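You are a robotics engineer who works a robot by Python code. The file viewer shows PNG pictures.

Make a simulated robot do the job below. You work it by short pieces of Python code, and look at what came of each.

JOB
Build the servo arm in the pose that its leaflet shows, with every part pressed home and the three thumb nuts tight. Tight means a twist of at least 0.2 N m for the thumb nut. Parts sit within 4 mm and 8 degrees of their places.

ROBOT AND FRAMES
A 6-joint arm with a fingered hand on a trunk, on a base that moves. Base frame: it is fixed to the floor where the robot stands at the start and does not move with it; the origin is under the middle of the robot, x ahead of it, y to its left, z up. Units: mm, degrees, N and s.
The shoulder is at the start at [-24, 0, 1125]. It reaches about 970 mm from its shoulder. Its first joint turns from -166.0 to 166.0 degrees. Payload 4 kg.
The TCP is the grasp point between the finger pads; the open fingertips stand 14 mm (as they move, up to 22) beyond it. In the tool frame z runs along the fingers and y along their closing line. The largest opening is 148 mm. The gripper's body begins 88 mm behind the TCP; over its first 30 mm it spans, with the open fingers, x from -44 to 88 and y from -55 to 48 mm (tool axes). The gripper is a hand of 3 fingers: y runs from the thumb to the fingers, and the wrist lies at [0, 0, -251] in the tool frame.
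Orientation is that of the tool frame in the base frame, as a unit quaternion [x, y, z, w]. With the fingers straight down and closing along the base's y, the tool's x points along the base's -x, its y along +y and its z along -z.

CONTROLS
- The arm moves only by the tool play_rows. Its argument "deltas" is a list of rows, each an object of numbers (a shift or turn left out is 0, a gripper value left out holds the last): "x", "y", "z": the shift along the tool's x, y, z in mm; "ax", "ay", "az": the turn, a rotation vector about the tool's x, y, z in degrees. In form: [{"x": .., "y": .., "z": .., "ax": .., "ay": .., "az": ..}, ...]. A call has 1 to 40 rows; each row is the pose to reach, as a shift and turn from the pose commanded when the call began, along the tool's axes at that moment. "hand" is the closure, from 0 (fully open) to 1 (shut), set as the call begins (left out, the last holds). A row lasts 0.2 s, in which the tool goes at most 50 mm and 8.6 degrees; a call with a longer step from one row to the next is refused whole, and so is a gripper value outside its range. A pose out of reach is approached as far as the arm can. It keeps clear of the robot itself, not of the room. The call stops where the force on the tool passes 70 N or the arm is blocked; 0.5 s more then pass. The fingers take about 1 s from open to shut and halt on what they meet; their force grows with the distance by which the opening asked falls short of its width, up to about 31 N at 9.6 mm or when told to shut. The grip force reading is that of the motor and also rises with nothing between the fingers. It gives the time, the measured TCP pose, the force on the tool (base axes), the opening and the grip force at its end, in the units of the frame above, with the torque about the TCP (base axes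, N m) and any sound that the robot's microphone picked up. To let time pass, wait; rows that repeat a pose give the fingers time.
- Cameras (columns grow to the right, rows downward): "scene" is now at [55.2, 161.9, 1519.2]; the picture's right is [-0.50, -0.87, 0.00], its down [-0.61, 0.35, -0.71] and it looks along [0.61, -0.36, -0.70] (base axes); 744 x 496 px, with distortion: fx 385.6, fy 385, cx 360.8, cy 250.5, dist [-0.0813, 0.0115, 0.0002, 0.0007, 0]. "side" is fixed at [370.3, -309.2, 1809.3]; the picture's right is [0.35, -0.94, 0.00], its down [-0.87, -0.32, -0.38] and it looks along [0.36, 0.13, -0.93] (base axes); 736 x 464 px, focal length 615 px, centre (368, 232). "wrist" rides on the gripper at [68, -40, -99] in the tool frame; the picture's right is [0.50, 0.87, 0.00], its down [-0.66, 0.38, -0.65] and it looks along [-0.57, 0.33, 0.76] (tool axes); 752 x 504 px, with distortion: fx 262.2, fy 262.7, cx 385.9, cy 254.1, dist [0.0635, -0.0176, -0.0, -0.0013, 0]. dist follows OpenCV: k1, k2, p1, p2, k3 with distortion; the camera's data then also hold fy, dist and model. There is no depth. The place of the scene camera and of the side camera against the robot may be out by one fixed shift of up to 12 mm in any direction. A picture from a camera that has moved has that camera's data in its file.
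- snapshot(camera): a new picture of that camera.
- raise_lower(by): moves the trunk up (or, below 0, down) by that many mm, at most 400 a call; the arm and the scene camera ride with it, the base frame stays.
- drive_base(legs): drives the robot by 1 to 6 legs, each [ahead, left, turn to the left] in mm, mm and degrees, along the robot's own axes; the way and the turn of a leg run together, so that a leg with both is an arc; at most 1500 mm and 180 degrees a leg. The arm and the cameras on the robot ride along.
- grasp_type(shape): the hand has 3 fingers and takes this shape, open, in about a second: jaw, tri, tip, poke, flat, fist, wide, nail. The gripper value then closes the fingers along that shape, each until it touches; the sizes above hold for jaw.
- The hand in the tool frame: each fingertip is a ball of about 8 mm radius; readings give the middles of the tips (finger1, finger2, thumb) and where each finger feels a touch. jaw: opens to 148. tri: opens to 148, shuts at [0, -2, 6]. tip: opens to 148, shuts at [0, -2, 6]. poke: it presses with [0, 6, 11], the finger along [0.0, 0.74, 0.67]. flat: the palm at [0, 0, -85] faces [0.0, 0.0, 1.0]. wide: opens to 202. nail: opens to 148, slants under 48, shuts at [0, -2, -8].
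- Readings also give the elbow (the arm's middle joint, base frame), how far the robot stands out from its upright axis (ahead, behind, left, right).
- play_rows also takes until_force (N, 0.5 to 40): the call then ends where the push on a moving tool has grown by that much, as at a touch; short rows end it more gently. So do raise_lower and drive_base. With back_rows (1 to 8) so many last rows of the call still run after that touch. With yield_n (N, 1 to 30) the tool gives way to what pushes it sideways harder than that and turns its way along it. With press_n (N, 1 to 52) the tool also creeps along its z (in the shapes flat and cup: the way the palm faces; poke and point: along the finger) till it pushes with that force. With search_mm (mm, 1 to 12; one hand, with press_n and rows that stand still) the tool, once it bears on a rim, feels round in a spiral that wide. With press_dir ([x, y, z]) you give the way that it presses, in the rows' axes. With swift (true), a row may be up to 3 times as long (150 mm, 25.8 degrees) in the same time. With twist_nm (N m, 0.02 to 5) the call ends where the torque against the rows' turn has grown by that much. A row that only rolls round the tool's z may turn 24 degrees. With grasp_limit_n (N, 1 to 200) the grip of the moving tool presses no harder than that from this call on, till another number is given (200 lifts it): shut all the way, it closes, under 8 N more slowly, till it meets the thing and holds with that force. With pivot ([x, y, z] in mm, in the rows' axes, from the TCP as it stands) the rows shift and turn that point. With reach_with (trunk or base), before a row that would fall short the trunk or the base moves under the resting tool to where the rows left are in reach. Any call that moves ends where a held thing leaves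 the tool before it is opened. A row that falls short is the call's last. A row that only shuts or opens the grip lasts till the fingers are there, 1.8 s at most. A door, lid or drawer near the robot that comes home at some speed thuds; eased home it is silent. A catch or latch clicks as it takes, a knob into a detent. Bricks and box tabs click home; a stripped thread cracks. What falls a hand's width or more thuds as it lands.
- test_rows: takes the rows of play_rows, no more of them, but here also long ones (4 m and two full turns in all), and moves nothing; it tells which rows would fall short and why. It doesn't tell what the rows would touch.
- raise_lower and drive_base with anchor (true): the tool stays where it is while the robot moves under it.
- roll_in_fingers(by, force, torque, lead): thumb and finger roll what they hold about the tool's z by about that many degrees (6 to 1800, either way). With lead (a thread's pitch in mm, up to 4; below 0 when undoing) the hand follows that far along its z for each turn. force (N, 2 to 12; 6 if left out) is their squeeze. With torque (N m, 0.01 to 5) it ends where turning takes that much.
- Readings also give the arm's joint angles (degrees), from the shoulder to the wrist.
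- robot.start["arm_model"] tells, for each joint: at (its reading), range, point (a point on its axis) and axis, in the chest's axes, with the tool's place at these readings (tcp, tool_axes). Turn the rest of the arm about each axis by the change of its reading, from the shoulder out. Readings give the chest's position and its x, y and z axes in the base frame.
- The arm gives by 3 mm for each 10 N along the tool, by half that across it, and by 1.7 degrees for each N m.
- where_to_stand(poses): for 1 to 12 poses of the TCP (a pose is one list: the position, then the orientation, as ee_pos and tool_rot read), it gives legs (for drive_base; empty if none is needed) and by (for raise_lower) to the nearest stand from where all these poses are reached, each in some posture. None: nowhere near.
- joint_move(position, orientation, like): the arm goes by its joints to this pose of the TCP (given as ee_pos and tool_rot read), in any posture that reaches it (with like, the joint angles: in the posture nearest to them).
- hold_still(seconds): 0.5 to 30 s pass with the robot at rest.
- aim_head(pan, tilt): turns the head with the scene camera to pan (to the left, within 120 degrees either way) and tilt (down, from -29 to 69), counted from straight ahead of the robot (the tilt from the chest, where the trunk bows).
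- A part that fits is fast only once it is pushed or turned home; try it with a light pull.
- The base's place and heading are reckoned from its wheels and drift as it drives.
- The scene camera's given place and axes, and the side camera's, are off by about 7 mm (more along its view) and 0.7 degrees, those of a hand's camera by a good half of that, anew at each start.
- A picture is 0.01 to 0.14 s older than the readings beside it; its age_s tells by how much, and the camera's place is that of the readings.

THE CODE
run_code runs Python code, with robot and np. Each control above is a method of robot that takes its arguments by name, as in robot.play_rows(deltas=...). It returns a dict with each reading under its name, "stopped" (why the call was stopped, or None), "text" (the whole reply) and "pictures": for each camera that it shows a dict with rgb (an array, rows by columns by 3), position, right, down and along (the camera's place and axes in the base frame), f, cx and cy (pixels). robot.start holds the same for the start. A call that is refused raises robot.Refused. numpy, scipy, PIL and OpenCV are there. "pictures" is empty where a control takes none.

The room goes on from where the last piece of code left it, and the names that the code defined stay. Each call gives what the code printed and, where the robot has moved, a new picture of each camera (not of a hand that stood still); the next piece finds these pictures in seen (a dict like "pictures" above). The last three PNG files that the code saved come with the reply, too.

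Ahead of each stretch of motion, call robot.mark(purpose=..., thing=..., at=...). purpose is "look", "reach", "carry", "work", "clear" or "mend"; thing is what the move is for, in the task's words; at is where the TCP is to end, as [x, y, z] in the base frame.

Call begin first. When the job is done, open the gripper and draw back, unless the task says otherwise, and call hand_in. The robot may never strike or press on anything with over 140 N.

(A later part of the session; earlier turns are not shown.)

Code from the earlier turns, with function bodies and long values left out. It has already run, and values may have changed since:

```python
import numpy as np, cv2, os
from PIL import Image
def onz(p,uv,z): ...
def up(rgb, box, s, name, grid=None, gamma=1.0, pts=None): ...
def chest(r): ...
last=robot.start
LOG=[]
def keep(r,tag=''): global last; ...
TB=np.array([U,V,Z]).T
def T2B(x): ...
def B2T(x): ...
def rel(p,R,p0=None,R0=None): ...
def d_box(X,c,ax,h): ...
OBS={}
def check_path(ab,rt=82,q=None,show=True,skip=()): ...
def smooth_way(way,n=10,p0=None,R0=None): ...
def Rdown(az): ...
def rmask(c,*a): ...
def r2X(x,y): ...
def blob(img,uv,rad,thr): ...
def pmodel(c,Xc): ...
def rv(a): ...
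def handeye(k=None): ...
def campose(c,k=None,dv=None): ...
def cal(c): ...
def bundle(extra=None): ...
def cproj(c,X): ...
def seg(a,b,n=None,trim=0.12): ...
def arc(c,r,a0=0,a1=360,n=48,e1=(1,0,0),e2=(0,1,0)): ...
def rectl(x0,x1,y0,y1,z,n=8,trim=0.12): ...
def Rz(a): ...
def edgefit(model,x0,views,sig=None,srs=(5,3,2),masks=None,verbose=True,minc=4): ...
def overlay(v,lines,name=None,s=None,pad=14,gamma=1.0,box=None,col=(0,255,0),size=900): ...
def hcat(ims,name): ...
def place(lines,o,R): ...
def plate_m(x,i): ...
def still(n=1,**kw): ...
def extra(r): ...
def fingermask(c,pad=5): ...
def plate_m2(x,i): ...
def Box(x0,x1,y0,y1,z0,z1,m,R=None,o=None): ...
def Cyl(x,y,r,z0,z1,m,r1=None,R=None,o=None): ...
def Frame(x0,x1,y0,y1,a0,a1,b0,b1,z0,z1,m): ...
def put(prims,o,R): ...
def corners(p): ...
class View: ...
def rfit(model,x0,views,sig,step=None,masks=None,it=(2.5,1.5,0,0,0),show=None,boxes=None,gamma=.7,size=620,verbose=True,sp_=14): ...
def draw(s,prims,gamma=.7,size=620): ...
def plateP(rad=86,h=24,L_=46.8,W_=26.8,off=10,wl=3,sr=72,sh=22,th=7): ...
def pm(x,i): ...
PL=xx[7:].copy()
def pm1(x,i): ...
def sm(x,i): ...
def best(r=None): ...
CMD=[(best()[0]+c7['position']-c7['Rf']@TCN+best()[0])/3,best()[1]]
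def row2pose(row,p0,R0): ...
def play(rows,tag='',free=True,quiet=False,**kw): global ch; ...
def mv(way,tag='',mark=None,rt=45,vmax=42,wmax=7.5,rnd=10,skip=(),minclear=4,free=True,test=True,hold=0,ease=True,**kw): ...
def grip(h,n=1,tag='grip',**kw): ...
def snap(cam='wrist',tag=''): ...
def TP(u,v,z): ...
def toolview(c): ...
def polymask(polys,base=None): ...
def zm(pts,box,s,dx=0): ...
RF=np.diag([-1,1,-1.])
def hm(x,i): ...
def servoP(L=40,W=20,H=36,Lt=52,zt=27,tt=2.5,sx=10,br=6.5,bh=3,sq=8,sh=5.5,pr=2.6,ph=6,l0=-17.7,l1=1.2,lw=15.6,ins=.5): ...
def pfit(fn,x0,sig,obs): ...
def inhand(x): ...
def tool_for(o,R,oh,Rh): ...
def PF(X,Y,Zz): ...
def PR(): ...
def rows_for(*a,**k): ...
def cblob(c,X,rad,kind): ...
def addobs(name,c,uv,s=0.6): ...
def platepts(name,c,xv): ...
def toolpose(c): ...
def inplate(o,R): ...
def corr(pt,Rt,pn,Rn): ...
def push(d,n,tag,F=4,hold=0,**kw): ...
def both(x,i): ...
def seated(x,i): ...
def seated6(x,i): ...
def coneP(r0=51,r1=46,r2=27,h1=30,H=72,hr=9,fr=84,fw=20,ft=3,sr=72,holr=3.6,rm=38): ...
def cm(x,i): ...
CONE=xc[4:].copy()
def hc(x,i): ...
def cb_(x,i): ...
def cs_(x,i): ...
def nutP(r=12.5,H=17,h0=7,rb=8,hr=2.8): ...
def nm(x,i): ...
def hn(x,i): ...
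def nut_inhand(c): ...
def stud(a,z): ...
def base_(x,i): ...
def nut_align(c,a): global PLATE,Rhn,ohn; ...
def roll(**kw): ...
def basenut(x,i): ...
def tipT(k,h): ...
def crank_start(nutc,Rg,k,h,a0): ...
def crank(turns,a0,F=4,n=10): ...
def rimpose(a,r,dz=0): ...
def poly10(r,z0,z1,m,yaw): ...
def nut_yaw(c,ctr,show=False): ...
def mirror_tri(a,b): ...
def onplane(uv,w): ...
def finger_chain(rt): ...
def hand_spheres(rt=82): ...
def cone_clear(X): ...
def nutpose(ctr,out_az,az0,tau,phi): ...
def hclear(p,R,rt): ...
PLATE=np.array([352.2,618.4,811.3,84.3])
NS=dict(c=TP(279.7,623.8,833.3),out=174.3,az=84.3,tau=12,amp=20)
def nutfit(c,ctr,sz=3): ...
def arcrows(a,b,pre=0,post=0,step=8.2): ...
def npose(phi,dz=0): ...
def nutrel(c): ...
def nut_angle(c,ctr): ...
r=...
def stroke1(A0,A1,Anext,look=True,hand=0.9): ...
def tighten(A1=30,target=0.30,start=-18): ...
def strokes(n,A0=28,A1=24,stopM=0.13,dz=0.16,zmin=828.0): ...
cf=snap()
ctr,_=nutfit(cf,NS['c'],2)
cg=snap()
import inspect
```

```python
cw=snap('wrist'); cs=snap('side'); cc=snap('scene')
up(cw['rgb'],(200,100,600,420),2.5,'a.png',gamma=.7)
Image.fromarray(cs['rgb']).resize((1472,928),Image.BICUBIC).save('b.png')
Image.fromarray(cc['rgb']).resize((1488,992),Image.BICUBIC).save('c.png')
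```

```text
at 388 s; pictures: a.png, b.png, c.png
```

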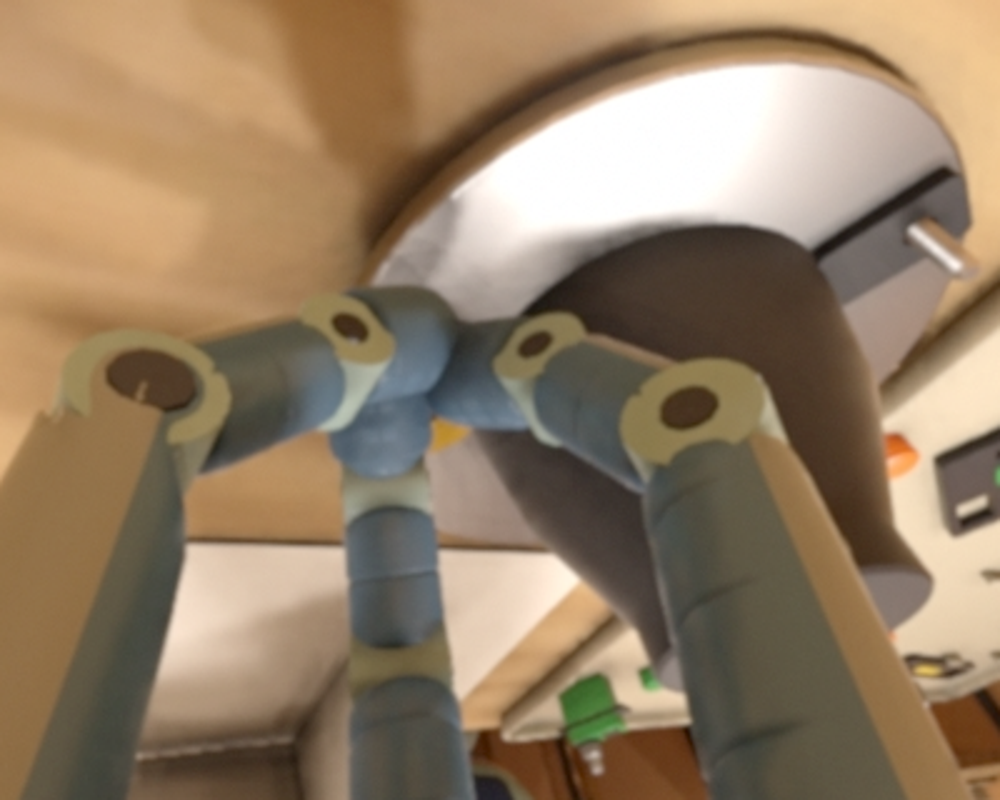

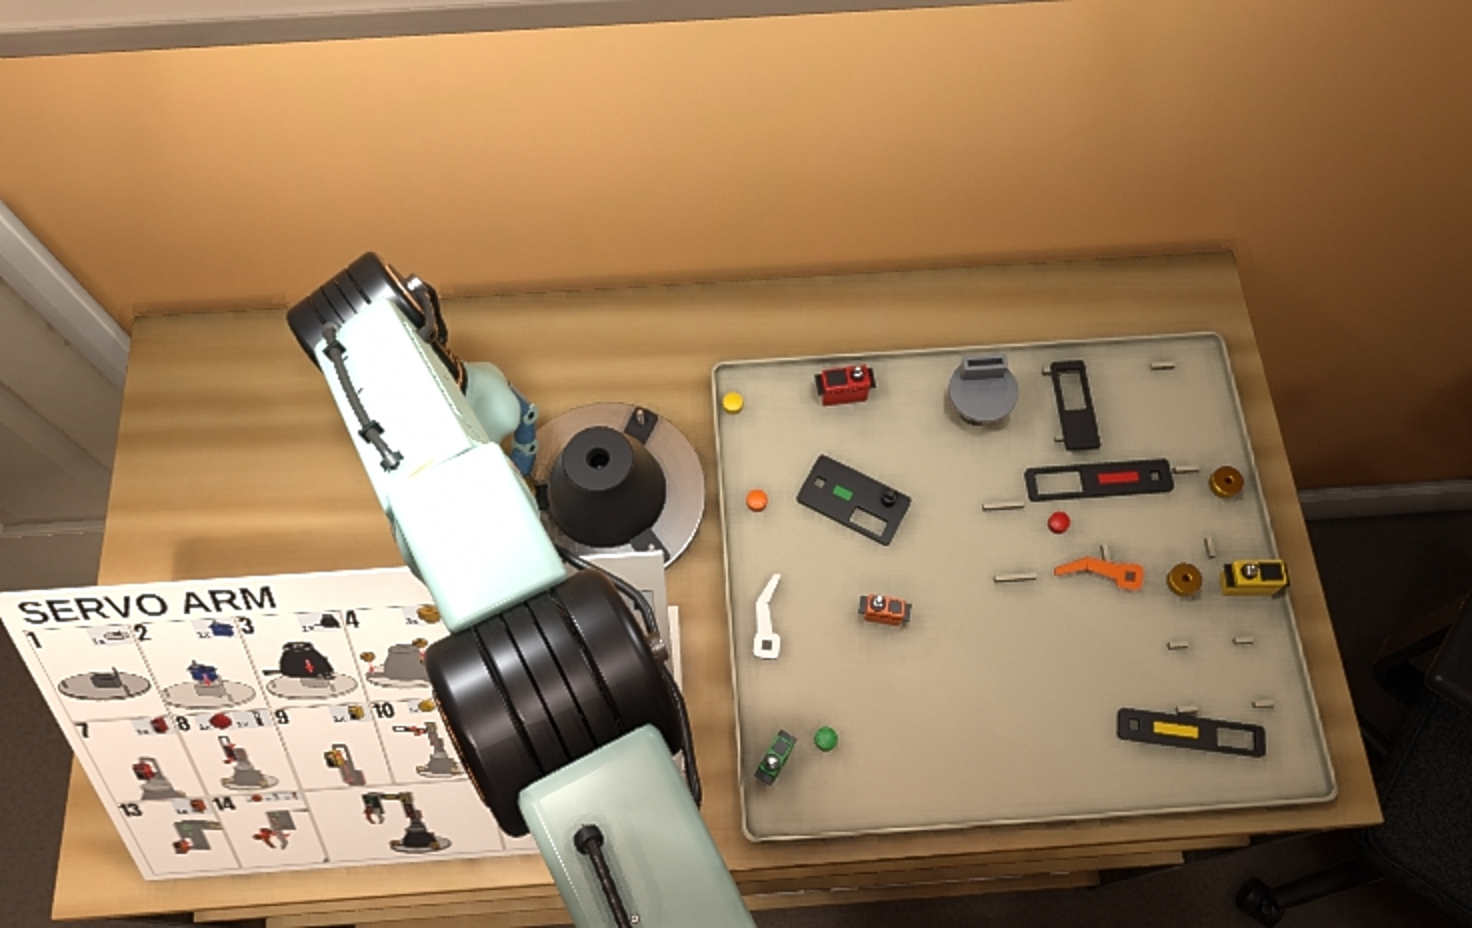

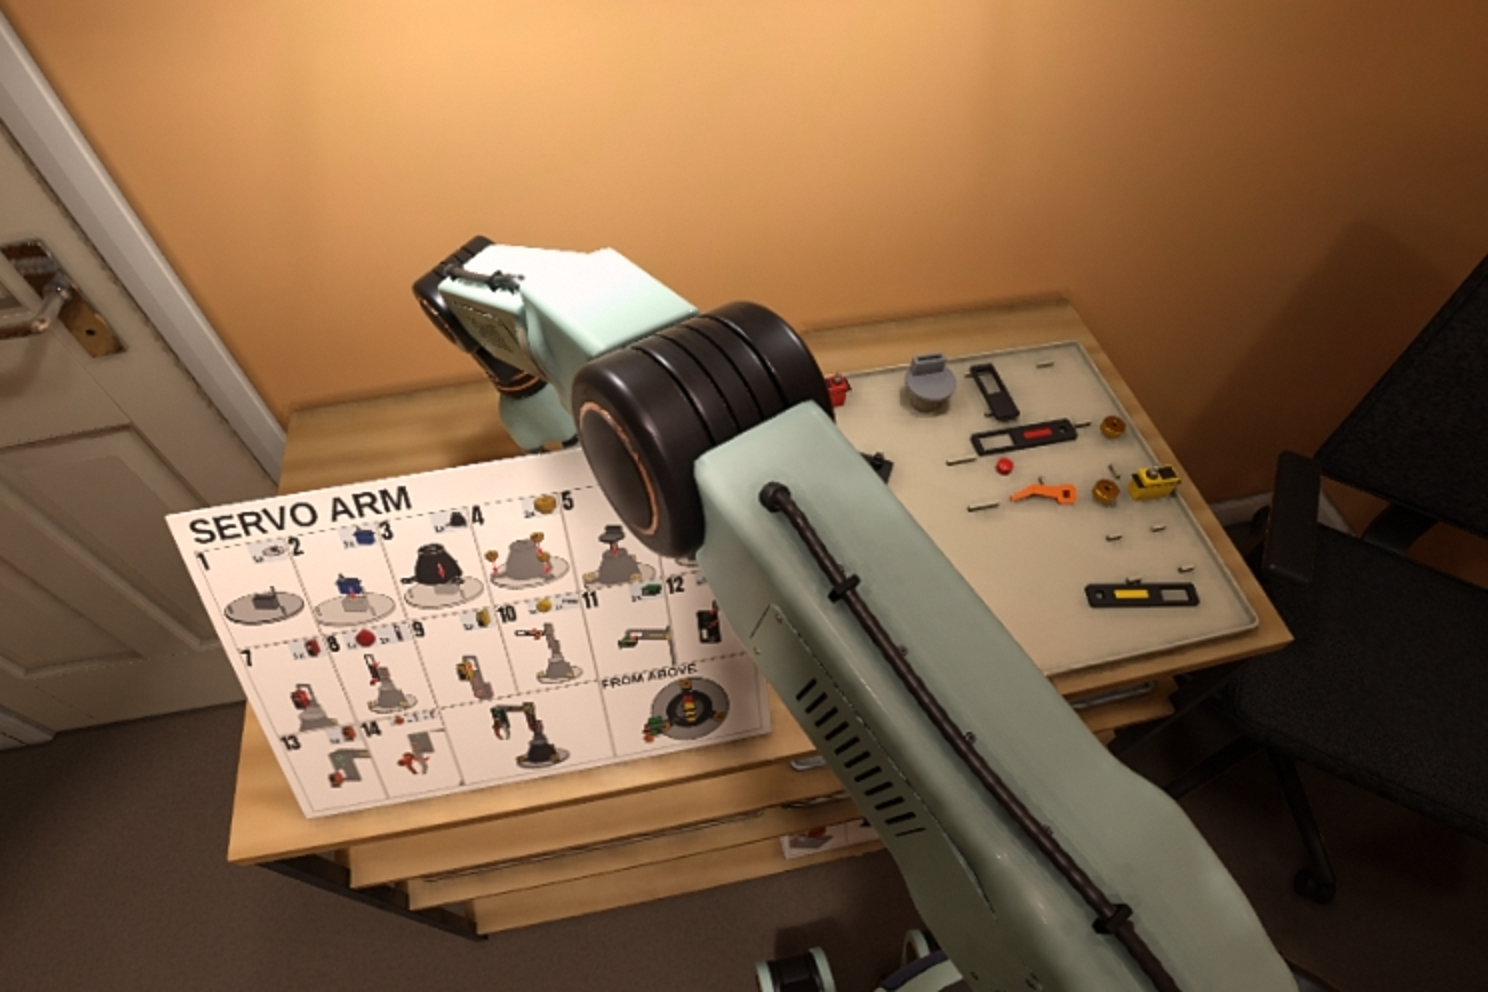

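```python
m=fingermask(cw,4)
x=rfit(base_,PLATE,[cal(cw)],[4,4,.3,3],masks=[m],it=(3,2,1,.5,0,0),show='a.png')
print(x, PLATE)
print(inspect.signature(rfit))
print(B2T(best()[0]))
```

```text
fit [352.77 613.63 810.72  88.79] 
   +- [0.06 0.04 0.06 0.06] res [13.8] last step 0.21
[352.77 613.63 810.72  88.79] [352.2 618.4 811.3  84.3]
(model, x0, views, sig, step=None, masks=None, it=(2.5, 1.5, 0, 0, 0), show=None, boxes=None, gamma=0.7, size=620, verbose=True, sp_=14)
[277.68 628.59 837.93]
at 388 s; pictures: a.png
```

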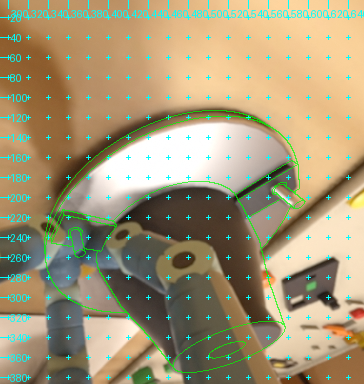

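```python
PL_old=PLATE.copy()
print('nut1 model clearance',[ (ph,round(hclear(*npose(ph),19),1),round(hclear(*npose(ph),24.6),1)) for ph in (-30,-27,-20,0,20,24,26,30)])
PLATE=np.array([352.8,613.6,811.3,88.8])
for a in (90,210,330): print(a,B2T(stud(a,17)))
```

```text
nut1 model clearance [(-30, np.float64(-1.2), np.float64(-3.8)), (-27, np.float64(0.2), np.float64(-2.5)), (-20, np.float64(2.9), np.float64(0.7)), (0, np.float64(9.1), np.float64(8.1)), (20, np.float64(1.7), np.float64(-0.5)), (24, np.float64(0.1), np.float64(-2.5)), (26, np.float64(-0.7), np.float64(-3.4)), (30, np.float64(-2.7), np.float64(-5.3))]
90 [280.82 615.11 828.3 ]
210 [387.49 550.51 828.3 ]
330 [390.1  675.19 828.3 ]
at 388 s; pictures: none, as the robot has not moved
```

```python
ch=chest(last)
def strokerange(a,out,az,tau,zc=17.1,q0=None,need=6,verbose=False):
    c=stud(a,zc); ok=[]
    q=np.array(last['joint angles'] if q0 is None else q0,float)
    for ph in range(-48,49,4):
        p,R=nutpose(c+[0,0,1],out,az,tau,ph); p=p-R@[-1.1,.8,0]
        hc=hclear(p,R,19)
        if hc<-.5: continue
        H=hand_spheres(24); X=np.c_[p+H[:,:3]@R.T,H[:,3]]
        lf=d_box(X,*OBS['leaflet']).min()
        w=p-251*R[:,2]; rr=np.linalg.norm(w-TP(501.6,6.6,1125))
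        if verbose: print(ph,round(hc,1),round(lf),round(rr))
        if lf>need and rr<722: ok.append(ph)
    if not ok: return (0,0)
    # longest run
    runs=[];s=ok[0];pv=s
    for v in ok[1:]:
        if v!=pv+4: runs.append((s,pv)); s=v
        pv=v
    runs.append((s,pv)); return max(runs,key=lambda r:r[1]-r[0])
for a in (210,330):
    o0=(PLATE[3]+a)%360; res=[]
    for tau in (0,4,8,11,14,17):
        for do in (-60,-45,-30,-15,0,15,30,45,60):
            r=strokerange(a,o0+do,(PLATE[3]+240)%360,tau); res.append((r[1]-r[0],tau,do,r))
    res.sort(reverse=True); print(a,o0,res[:8]); print([r for r in res if r[1]==0][:1])
```

```text
210 298.8 [(44, 17, 60, (-16, 28)), (40, 14, 60, (-16, 24)), (36, 11, 60, (-16, 20)), (36, 8, 60, (-16, 20)), (32, 17, 45, (-20, 12)), (32, 4, 60, (-16, 16)), (32, 4, 45, (-16, 16)), (32, 4, 30, (-16, 16))]
[(28, 0, 60, (-16, 12))]
330 58.80000000000001 [(48, 17, -60, (-32, 16)), (44, 17, -45, (-24, 20)), (44, 14, -45, (-28, 16)), (44, 11, -15, (-24, 20)), (44, 11, -30, (-24, 20)), (40, 14, -30, (-20, 20)), (40, 14, -60, (-24, 16)), (40, 11, -45, (-24, 16))]
[(28, 0, 60, (-12, 16))]
at 388 s; pictures: none, as the robot has not moved
```

```python
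OBS['cone']=(PF(0,0,37),TB,np.array([24.,24,38]))
p0,R0=CMD[0].copy(),CMD[1].copy()
N2=np.array([833.8,490.7]); 
p1=p0-R0[:,2]*28
way=[(TP(272,630,935),Rdown(72)),(TP(420,640,975),Rdown(70)),(TP(700,560,960),Rdown(66)),(TP(*N2,915),Rdown(65)),(TP(*N2,872),Rdown(65))]
robot.mark(purpose='clear',thing='first thumb nut',at=[float(x) for x in p1])
mv((p1,R0),'n1_off',rt=12,skip=('cone',),free=True,ease=False,vmax=15)
mv(way,'to_n2',mark=('reach','second thumb nut'),rt=26,hand=0.76)
c=snap(); ctr,pr=nutfit(c,TP(*N2,823.5-5.2)); print(B2T(ctr))
up(c['rgb'],(200,60,600,420),2.5,'a.png',gamma=.8,pts=cproj(cal(c),ctr+[0,0,5.2]))
```

```text
[n1_off] t=389.2 T [272.35 628.67 863.  ] dev [ 0.92  0.04 -1.29] F(T) [-1.1 -0.5  0.4] M(T) [0.01 0.   0.01] open 9.2 grip 0.1 q [-28  63  46 -16  72 128]
[to_n2] t=393.5 T [834.1  489.96 874.42] dev [ 0.3  -0.74  2.42] F(T) [ 0.4  0.  -0.5] M(T) [ 0.02  0.01 -0.03] open 36.0 grip 0.0 q [31 43 84  5 46 77]
fit [833.75 490.74 818.62] 
   +- [0.05 0.13 0.21] res [4.6] last step 0.06
[833.75 490.74 818.62]
at 393 s; pictures: scene, wrist, side, a.png
```

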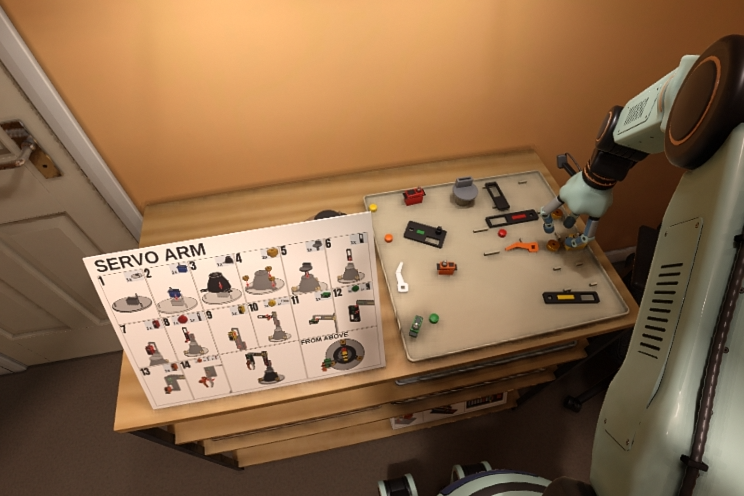

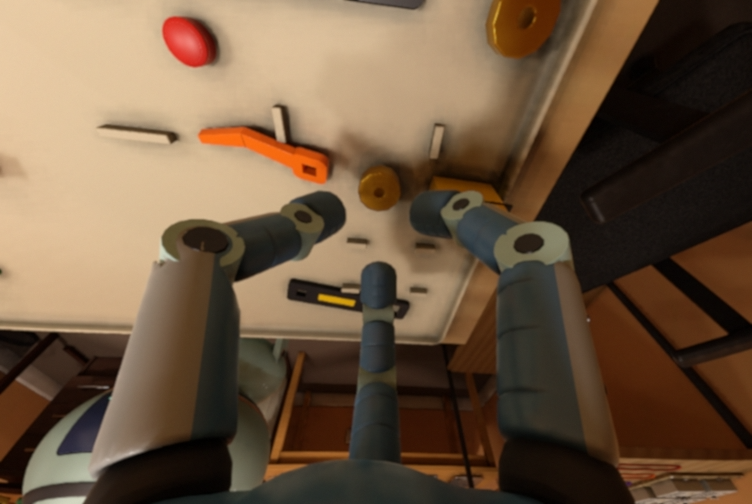

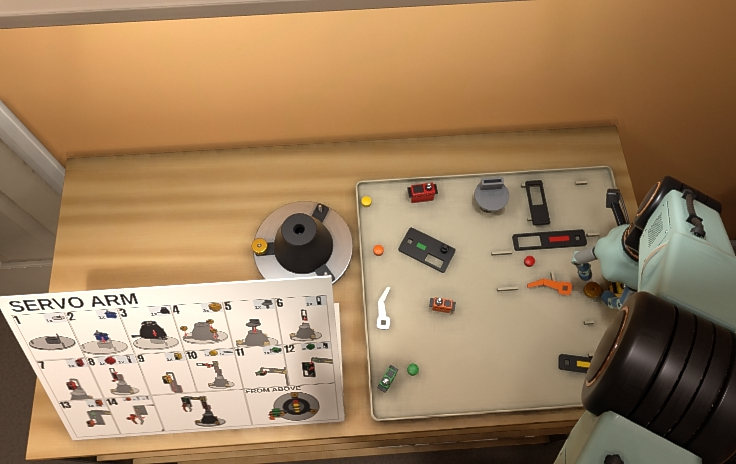

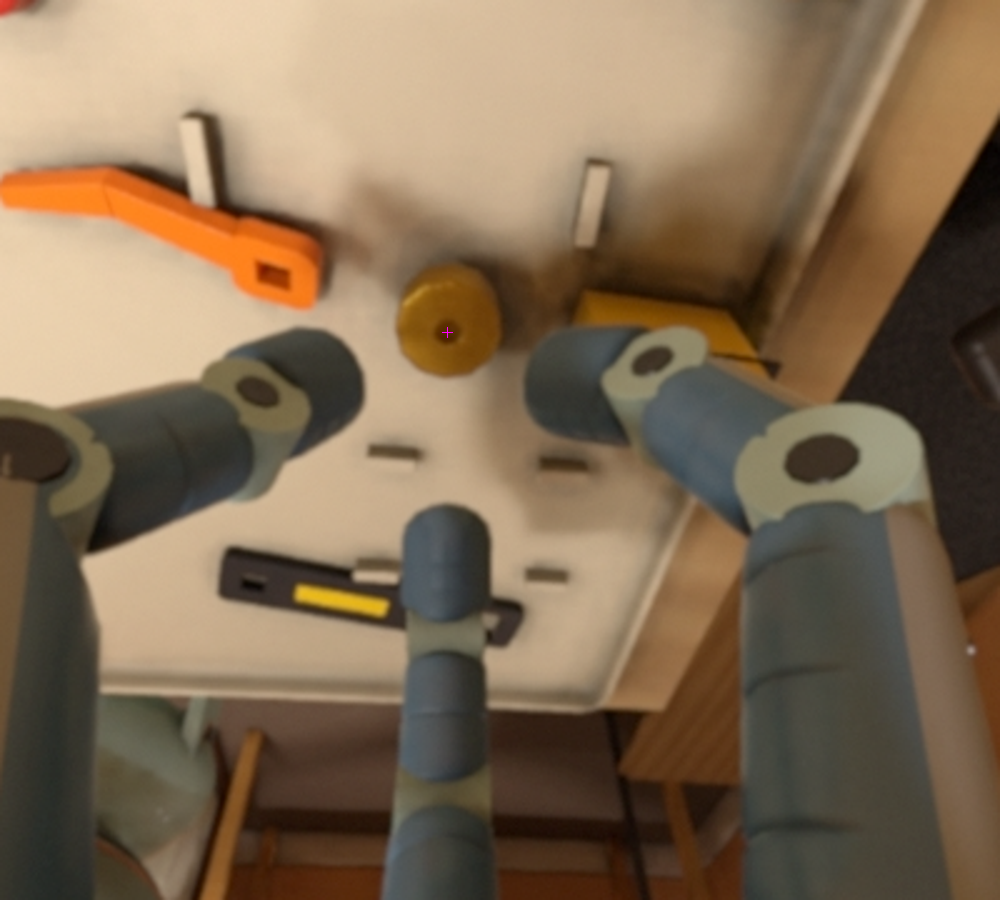

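```python
Rt=Rdown(65); pn,Rn=toolpose(c)
pt=TP(833.75,490.74,825)-Rt@[-1.1,.8,0]*0.5
pc,Rc=corr(pt,Rt,pn,Rn)
mv((pc,Rc),'n2_down',rt=26,skip=('table',),vmax=20,hold=0)
r=grip(0.9,2)
c=snap(); xh,ohn,Rhn=nut_inhand(c)
up(c['rgb'],(280,160,500,340),4,'a.png',gamma=.8)
```

```text
[n2_down] t=394.6 T [834.63 491.86 823.73] dev [1.26 0.07 0.76] F(T) [-0.2 -0.2  0.3] M(T) [ 0.   -0.01 -0.01] open 36.0 grip 0.1 q [31 49 83  6 42 77]
[grip] t=395.8 T [834.66 491.67 823.53] dev [ 0.91 -0.13  0.33] F(T) [-0.3 -0.3  0.2] M(T) [ 0.03  0.02 -0.02] open 24.4 grip 31.1 q [31 49 83  6 42 77]
   meanF(T) [ 0.1  -0.08 -0.06]
   tips [[14.1, 8.2, 5.1], [-15.6, 10.5, 4.7], [-0.2, -17.7, 3.9]] touch [[9.7, 6.3, 4.1], [-12.5, 6.8, 5.2], [-1.6, -12.0, 4.5]]
fit [-1.41  0.07 -0.22 -0.44  0.06] 
   +- [0.21 0.14 0.29 1.4  0.94] res [4.3] last step 1.8
at 396 s; pictures: scene, wrist, side, a.png
```

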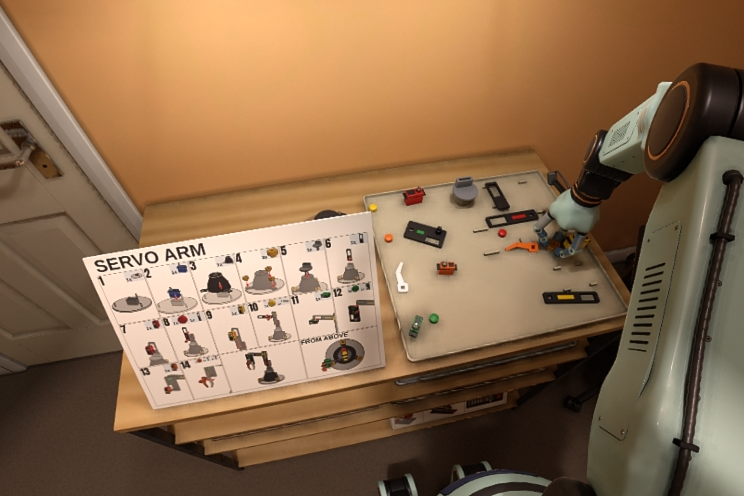

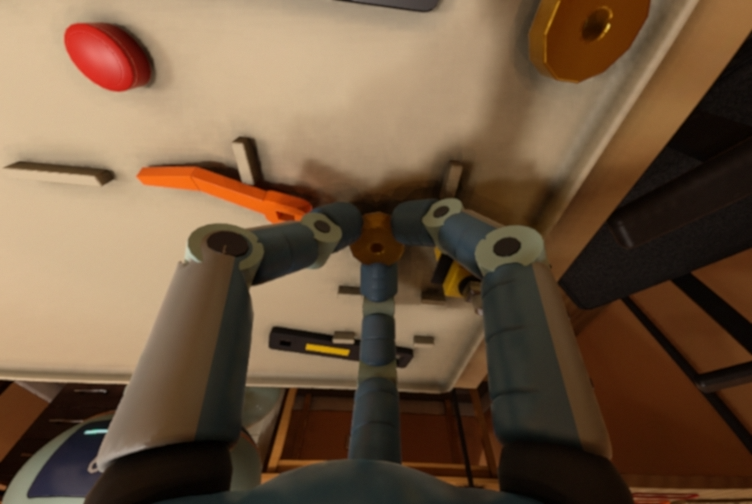

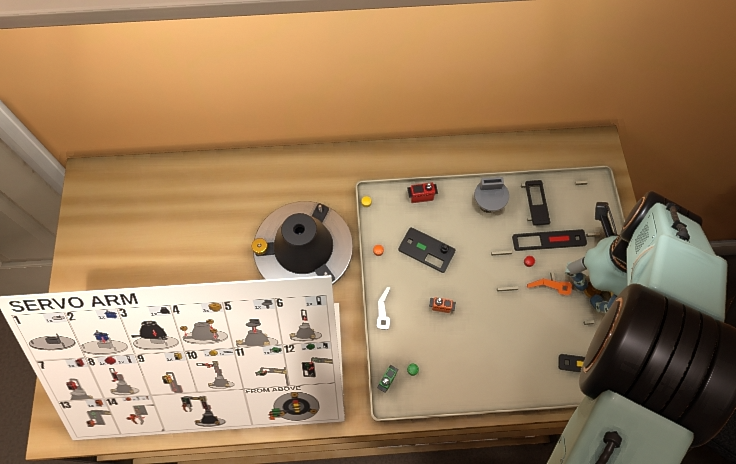

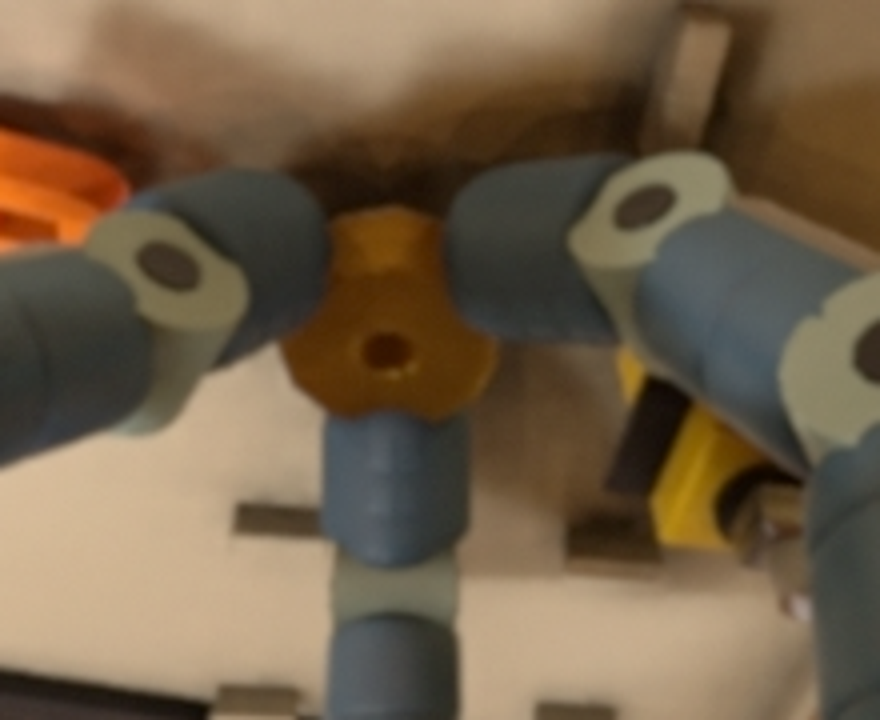

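```python
AZ=PLATE[3]
s=stud(210,0); R_=Rdown(AZ+6)
def above(s,z,R): return np.array([s[0],s[1],z])-R@np.array([ohn[0],ohn[1],0])
way=[(TP(834,492,905),Rdown(68)),(TP(640,530,925),Rdown(80)),(TP(420,545,905),R_),(above(s,885,R_),R_),(above(s,864,R_),R_)]
w=smooth_way(way,10,*CMD); rows,ab=rows_for(w,*CMD,vmax=42,wmax=7.5); print([round(hclear(p,R,18)) for p,R in ab]); check_path(ab,18,skip=('cone',))
mv(way,'n2_carry',mark=('carry','second thumb nut'),rt=18,skip=('cone','table'),hold=1)
c=snap(); d,x=nut_align(c,210); print(x)
up(c['rgb'],(200,60,600,420),2.5,'a.png',gamma=.8)
```

```text
[394, 397, 368, 329, 292, 255, 216, 178, 142, 107, 74, 47, 20, 14]
rows 14 ikerr 0.0 maxdq 4.6 qend [-16.  40.   0.  91.  -3.  41. 100.] {'leaflet': (35, 30, 13), 'table': (34, 8, 0), 'wall': (192, 31, 12)}
[n2_carry] t=399.0 T [385.57 552.26 862.68] dev [-1.59  0.38 -1.32] F(T) [-0.2 -0.4 -1.1] M(T) [0. 0. 0.] open 24.4 grip 31.0 q [-16  40  91  -4  42 100]
fit [353.69 611.67 810.77  90.01] 
   +- [0.03 0.04 0.04 0.06] res [13.3] last step 0.3
fit [-0.81  1.13  3.64 -3.37 -3.6 ] 
   +- [0.52 0.41 0.81 3.03 3.14] res [9.3] last step 0.45
to go [  1.63  -0.99 -10.14]
[353.69 611.67 810.77  90.01]
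at 399 s; pictures: scene, wrist, side, a.png
```

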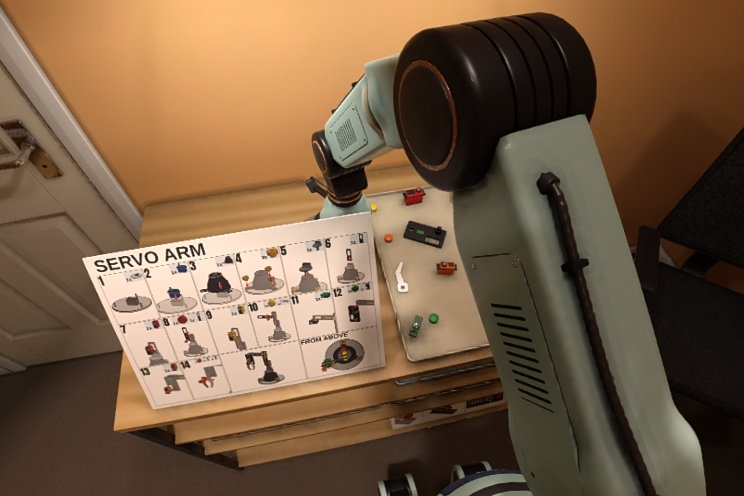

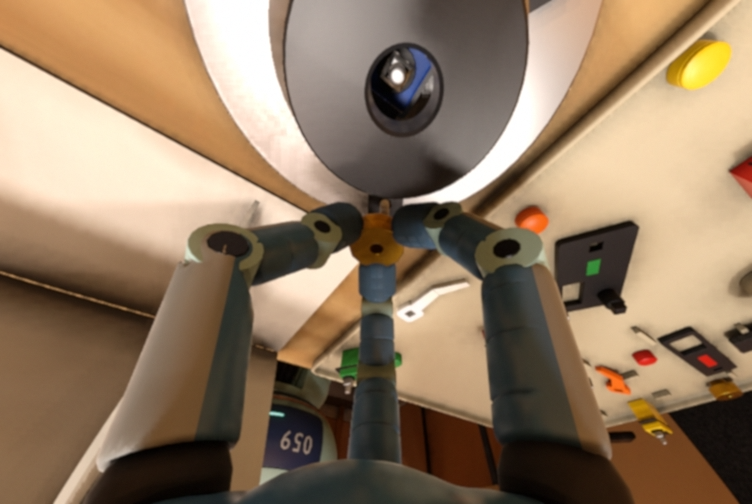

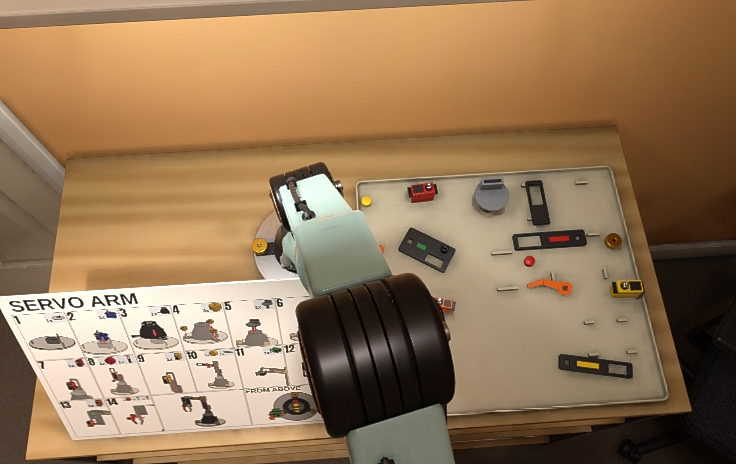

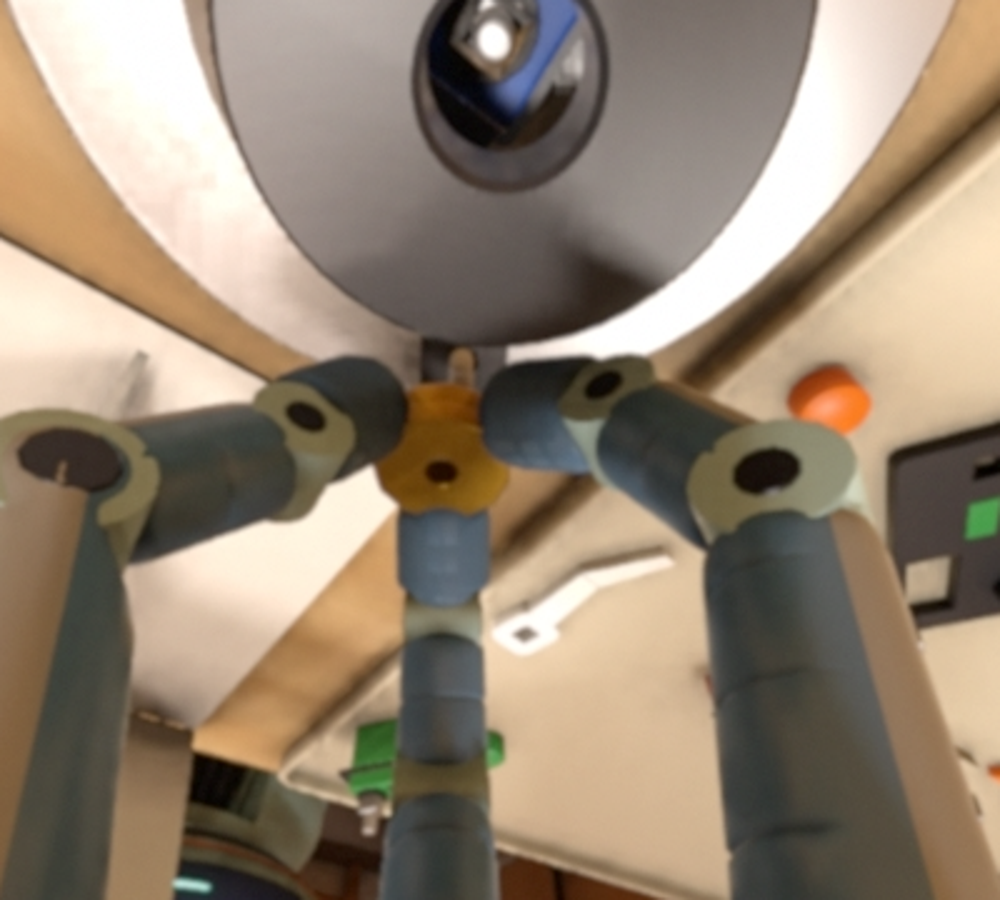

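```python
ohn=np.array([-1.35,-0.1,17.6]); Rhn=RF
v=cal(c); pn,Rn=toolpose(c)
cs=snap('side')
for xx in (x,PLATE):
    s0=T2B(xx[:3])+TB@Rz(xx[3])@[72*np.cos(np.radians(210)),72*np.sin(np.radians(210)),0]
    print(B2T(s0),cproj(v,[s0+[0,0,z] for z in (4.6,22)]))
s0=T2B(x[:3])+TB@Rz(x[3])@[72*np.cos(np.radians(210)),72*np.sin(np.radians(210)),0]
pts=list(cproj(v,[s0+[0,0,z] for z in (4.6,22)]))+list(cproj(v,[pn+Rn@ohn,pn+Rn@(ohn-[0,0,17.8])]))
up(c['rgb'],(350,180,420,270),11,'a.png',gamma=.7,pts=pts,grid=10)
print(B2T(pn+Rn@ohn))
m=polymask([[(350,208),(410,208),(412,270),(348,270)]],fingermask(c,4))
x2=rfit(lambda x,i:put(plateP(*PL),T2B(x[:3]),TB@Rz(x[3]))+put(coneP(*CONE),T2B(x[:3]+np.r_[x[4:6],0]),TB@Rz(x[3]+90)),np.r_[x,0,0],[v],[2,2,.2,1,1,1],masks=[m],it=(1,.5,0,0),show='b.png')
```

```text
[389.7  549.32 810.77] [[382.23 201.91]
 [382.05 217.28]]
[387.49 550.51 811.3 ] [[380.38 199.13]
 [380.04 214.46]]
[385.73 550.7  845.69]
fit [353.11 610.55 811.31  91.29   1.26  -0.11] 
   +- [0.03 0.05 0.02 0.05 0.03 0.05] res [12.9] last step 0.05
at 399 s; pictures: a.png, b.png
```

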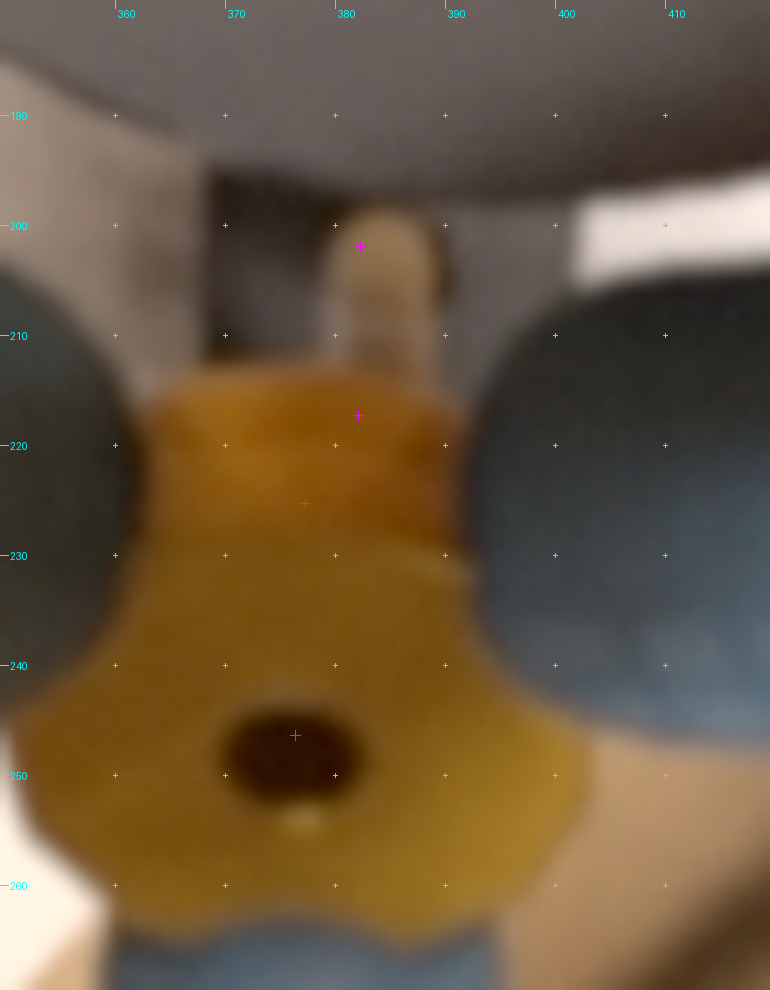

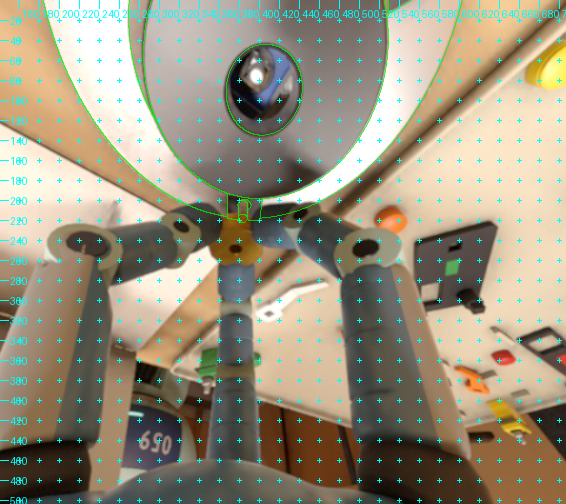

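```python
sS=onz(v,(384.2,201.5),815.9); nt=onz(v,(376.2,247.6),pn[2]); print(B2T(sS),B2T(nt))
PLATE=np.array([353.5,611.0,811.3,91.2]); print(B2T(stud(210,0)))
S2=TP(390.8,549.9,0)*0+ (sS+T2B([390.5,549.0,815.9]))/2; d=S2-nt; d[2]=0; print(B2T(d))
AZ=PLATE[3]
# the hand turns about the nut's axis to the start of a stroke on the way down
Rt=Rdown(AZ+10); oh=Rn.T@(nt-pn); oh[2]=17.6
pt=np.array([S2[0],S2[1],833.3+3])-Rt@oh
pc,Rc=corr(pt,Rt,pn,Rn); print(hclear(pt-[0,0,14],Rt,18))
mv((pc,Rc),'n2_over',rt=18,skip=('cone','table'),hold=1,vmax=10)
pb,Rb=best(); print('nut bottom',B2T(pb+Rb@oh),B2T(S2))
c=snap(); up(c['rgb'],(350,180,420,270),11,'a.png',gamma=.7,grid=10)
```

```text
[390.37 550.52 815.9 ] [386.08 549.92 863.28]
[390.8  549.41 811.3 ]
[ 4.35 -0.16  0.  ]
1.8583206495233977
[n2_over] t=400.1 T [391.1  550.72 853.89] dev [ 0.3  -1.05 -0.33] F(T) [ 0.1  0.  -0.3] M(T) [ 0.02 -0.02  0.  ] open 24.4 grip 30.8 q [-15  41  92  -3  40  93]
nut bottom [391.77 548.65 836.28] [390.43 549.76 815.9 ]
at 400 s; pictures: scene, wrist, side, a.png
```

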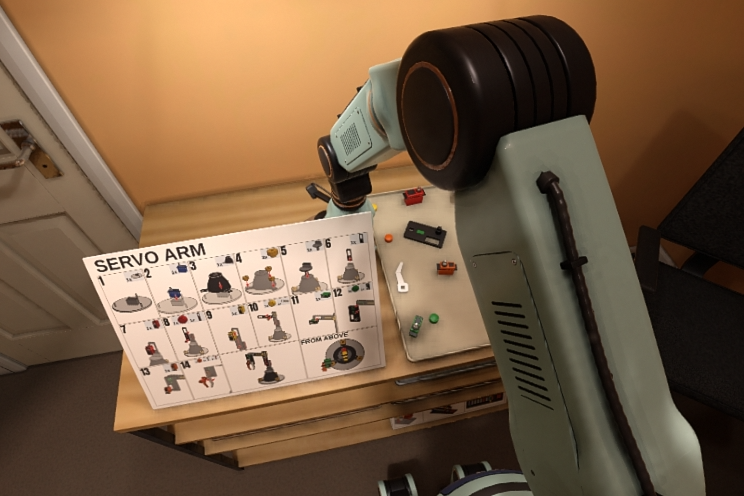

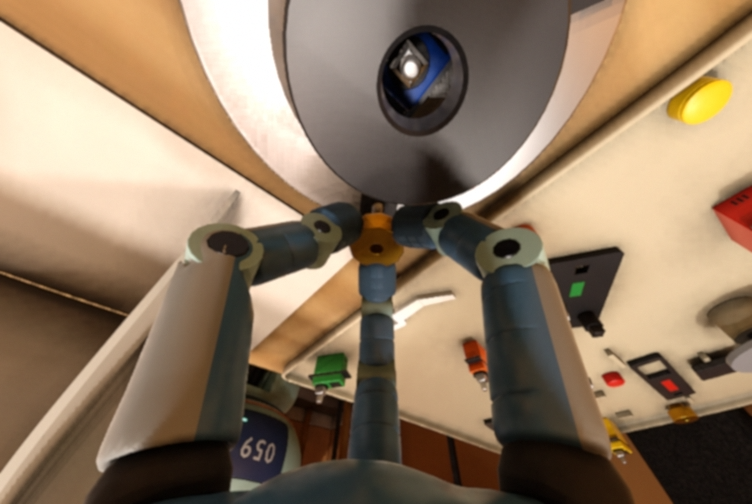

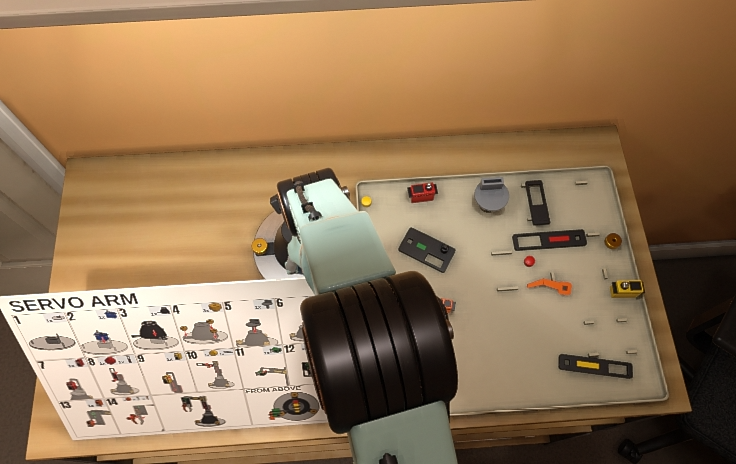

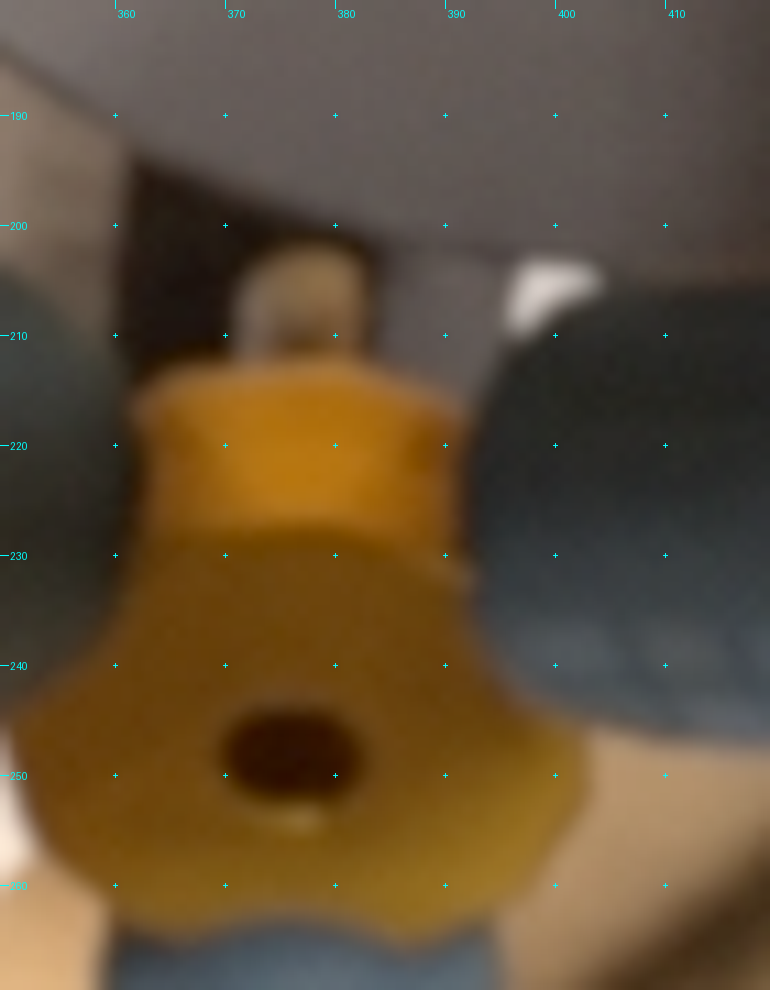

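```python
v=cal(c); pn,Rn=toolpose(c); sS=onz(v,(376.8,205.3),815.9); print(B2T(sS), B2T(pn+Rn@oh))
d=(sS+S2)/2-(pn+Rn@oh); d[2]=0; print(B2T(d))
rows=[rel(CMD[0]+d+[0,0,-z],CMD[1],*CMD) for z in (1,3,5,7,9,11,13,15,16,17,18)]
r=play(rows,'n2_on',free=False,until_force=3)
```

```text
[390.62 550.1  815.9 ] [391.71 549.79 836.7 ]
[-1.18  0.14  0.  ]
[n2_on] t=401.5 T [389.97 550.86 851.04] dev [ 0.26 -0.74 14.91] F(T) [-0.6 -1.   0.4] M(T) [-0.01 -0.02  0.  ] open 24.4 grip 31.1 q [-15  41  92  -3  39  93]
   STOP: stopped in row 5: the force on the tool changed by as much as was asked; the commanded pose now lies on the row's line, as far along as the tool got
at 402 s; pictures: scene, wrist, side
```

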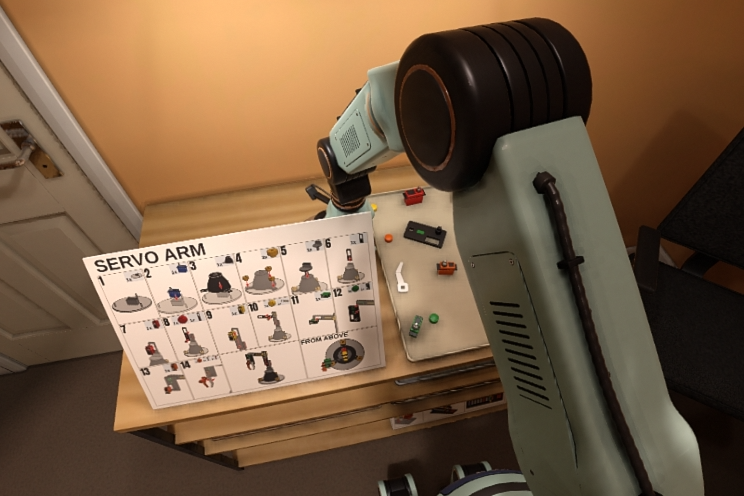

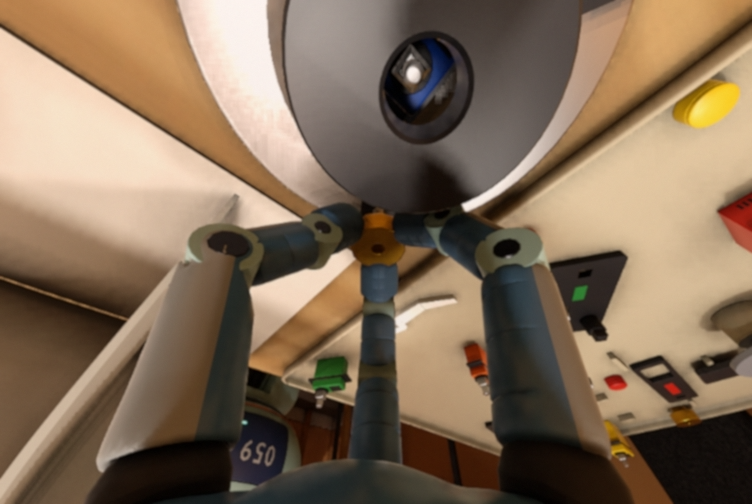

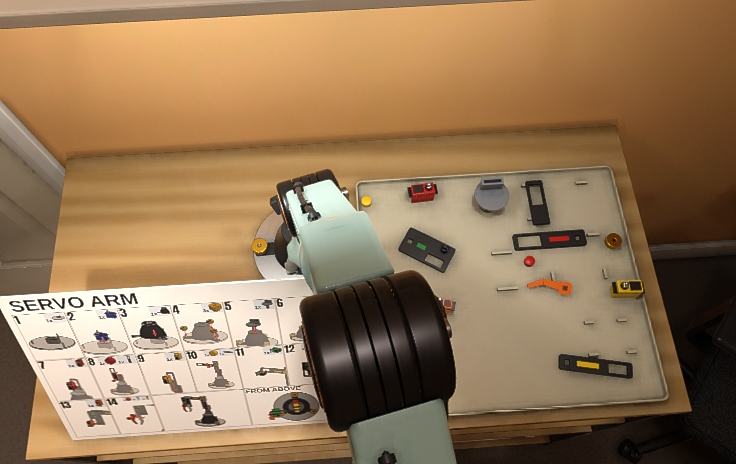

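```python
c2=snap(); 
hcat([up(c['rgb'],(345,190,415,275),9,None,gamma=.7,grid=10),up(c2['rgb'],(345,190,415,275),9,None,gamma=.7,grid=10)],'a.png')
print(last['fingertips'],last.get('touch'))
for r_ in LOG:
    if r_.get('tag','').startswith('n') and r_['time_s']<260 and 'n_' not in r_['tag']: print(r_['tag'],r_['time_s'],B2T(r_['ee_pos']),B2T(r_['wrist_force']),r_['stopped'] and r_['stopped'][:40])
```

```text
[[13.9, 9.2, 3.7], [-15.7, 10.4, 5.2], [-0.2, -16.0, 3.8]] [[10.9, 7.7, 4.3], [-11.2, 6.9, 5.1], [-0.7, -11.9, 4.5]]
nutA1 121.5 [770.53 438.59 861.  ] [ 0.51 -0.79  0.4 ] None
nutA2 122.3 [769.44 437.66 825.4 ] [ 0.01 -0.22  0.5 ] None
nutA3 124.7 [770.43 439.08 866.1 ] [-0.04 -0.09 -0.6 ] None
nutA4 128.4 [276.48 625.99 872.2 ] [-0.2  -0.68  0.1 ] None
nutA5 129.1 [277.85 626.57 854.2 ] [-0.47  0.88  0.2 ] None
nutA6 131.0 [279.39 627.51 843.5 ] [-0.14  0.18 -0.1 ] None
nutA7 132.5 [279.03 625.8  839.9 ] [-1.01 -0.52 -2.5 ] stopped in row 5: the force on the tool 
nutA8 181.5 [273.94 624.09 855.  ] [-0.48 -0.33 -0.3 ] None
at 402 s; pictures: a.png
```

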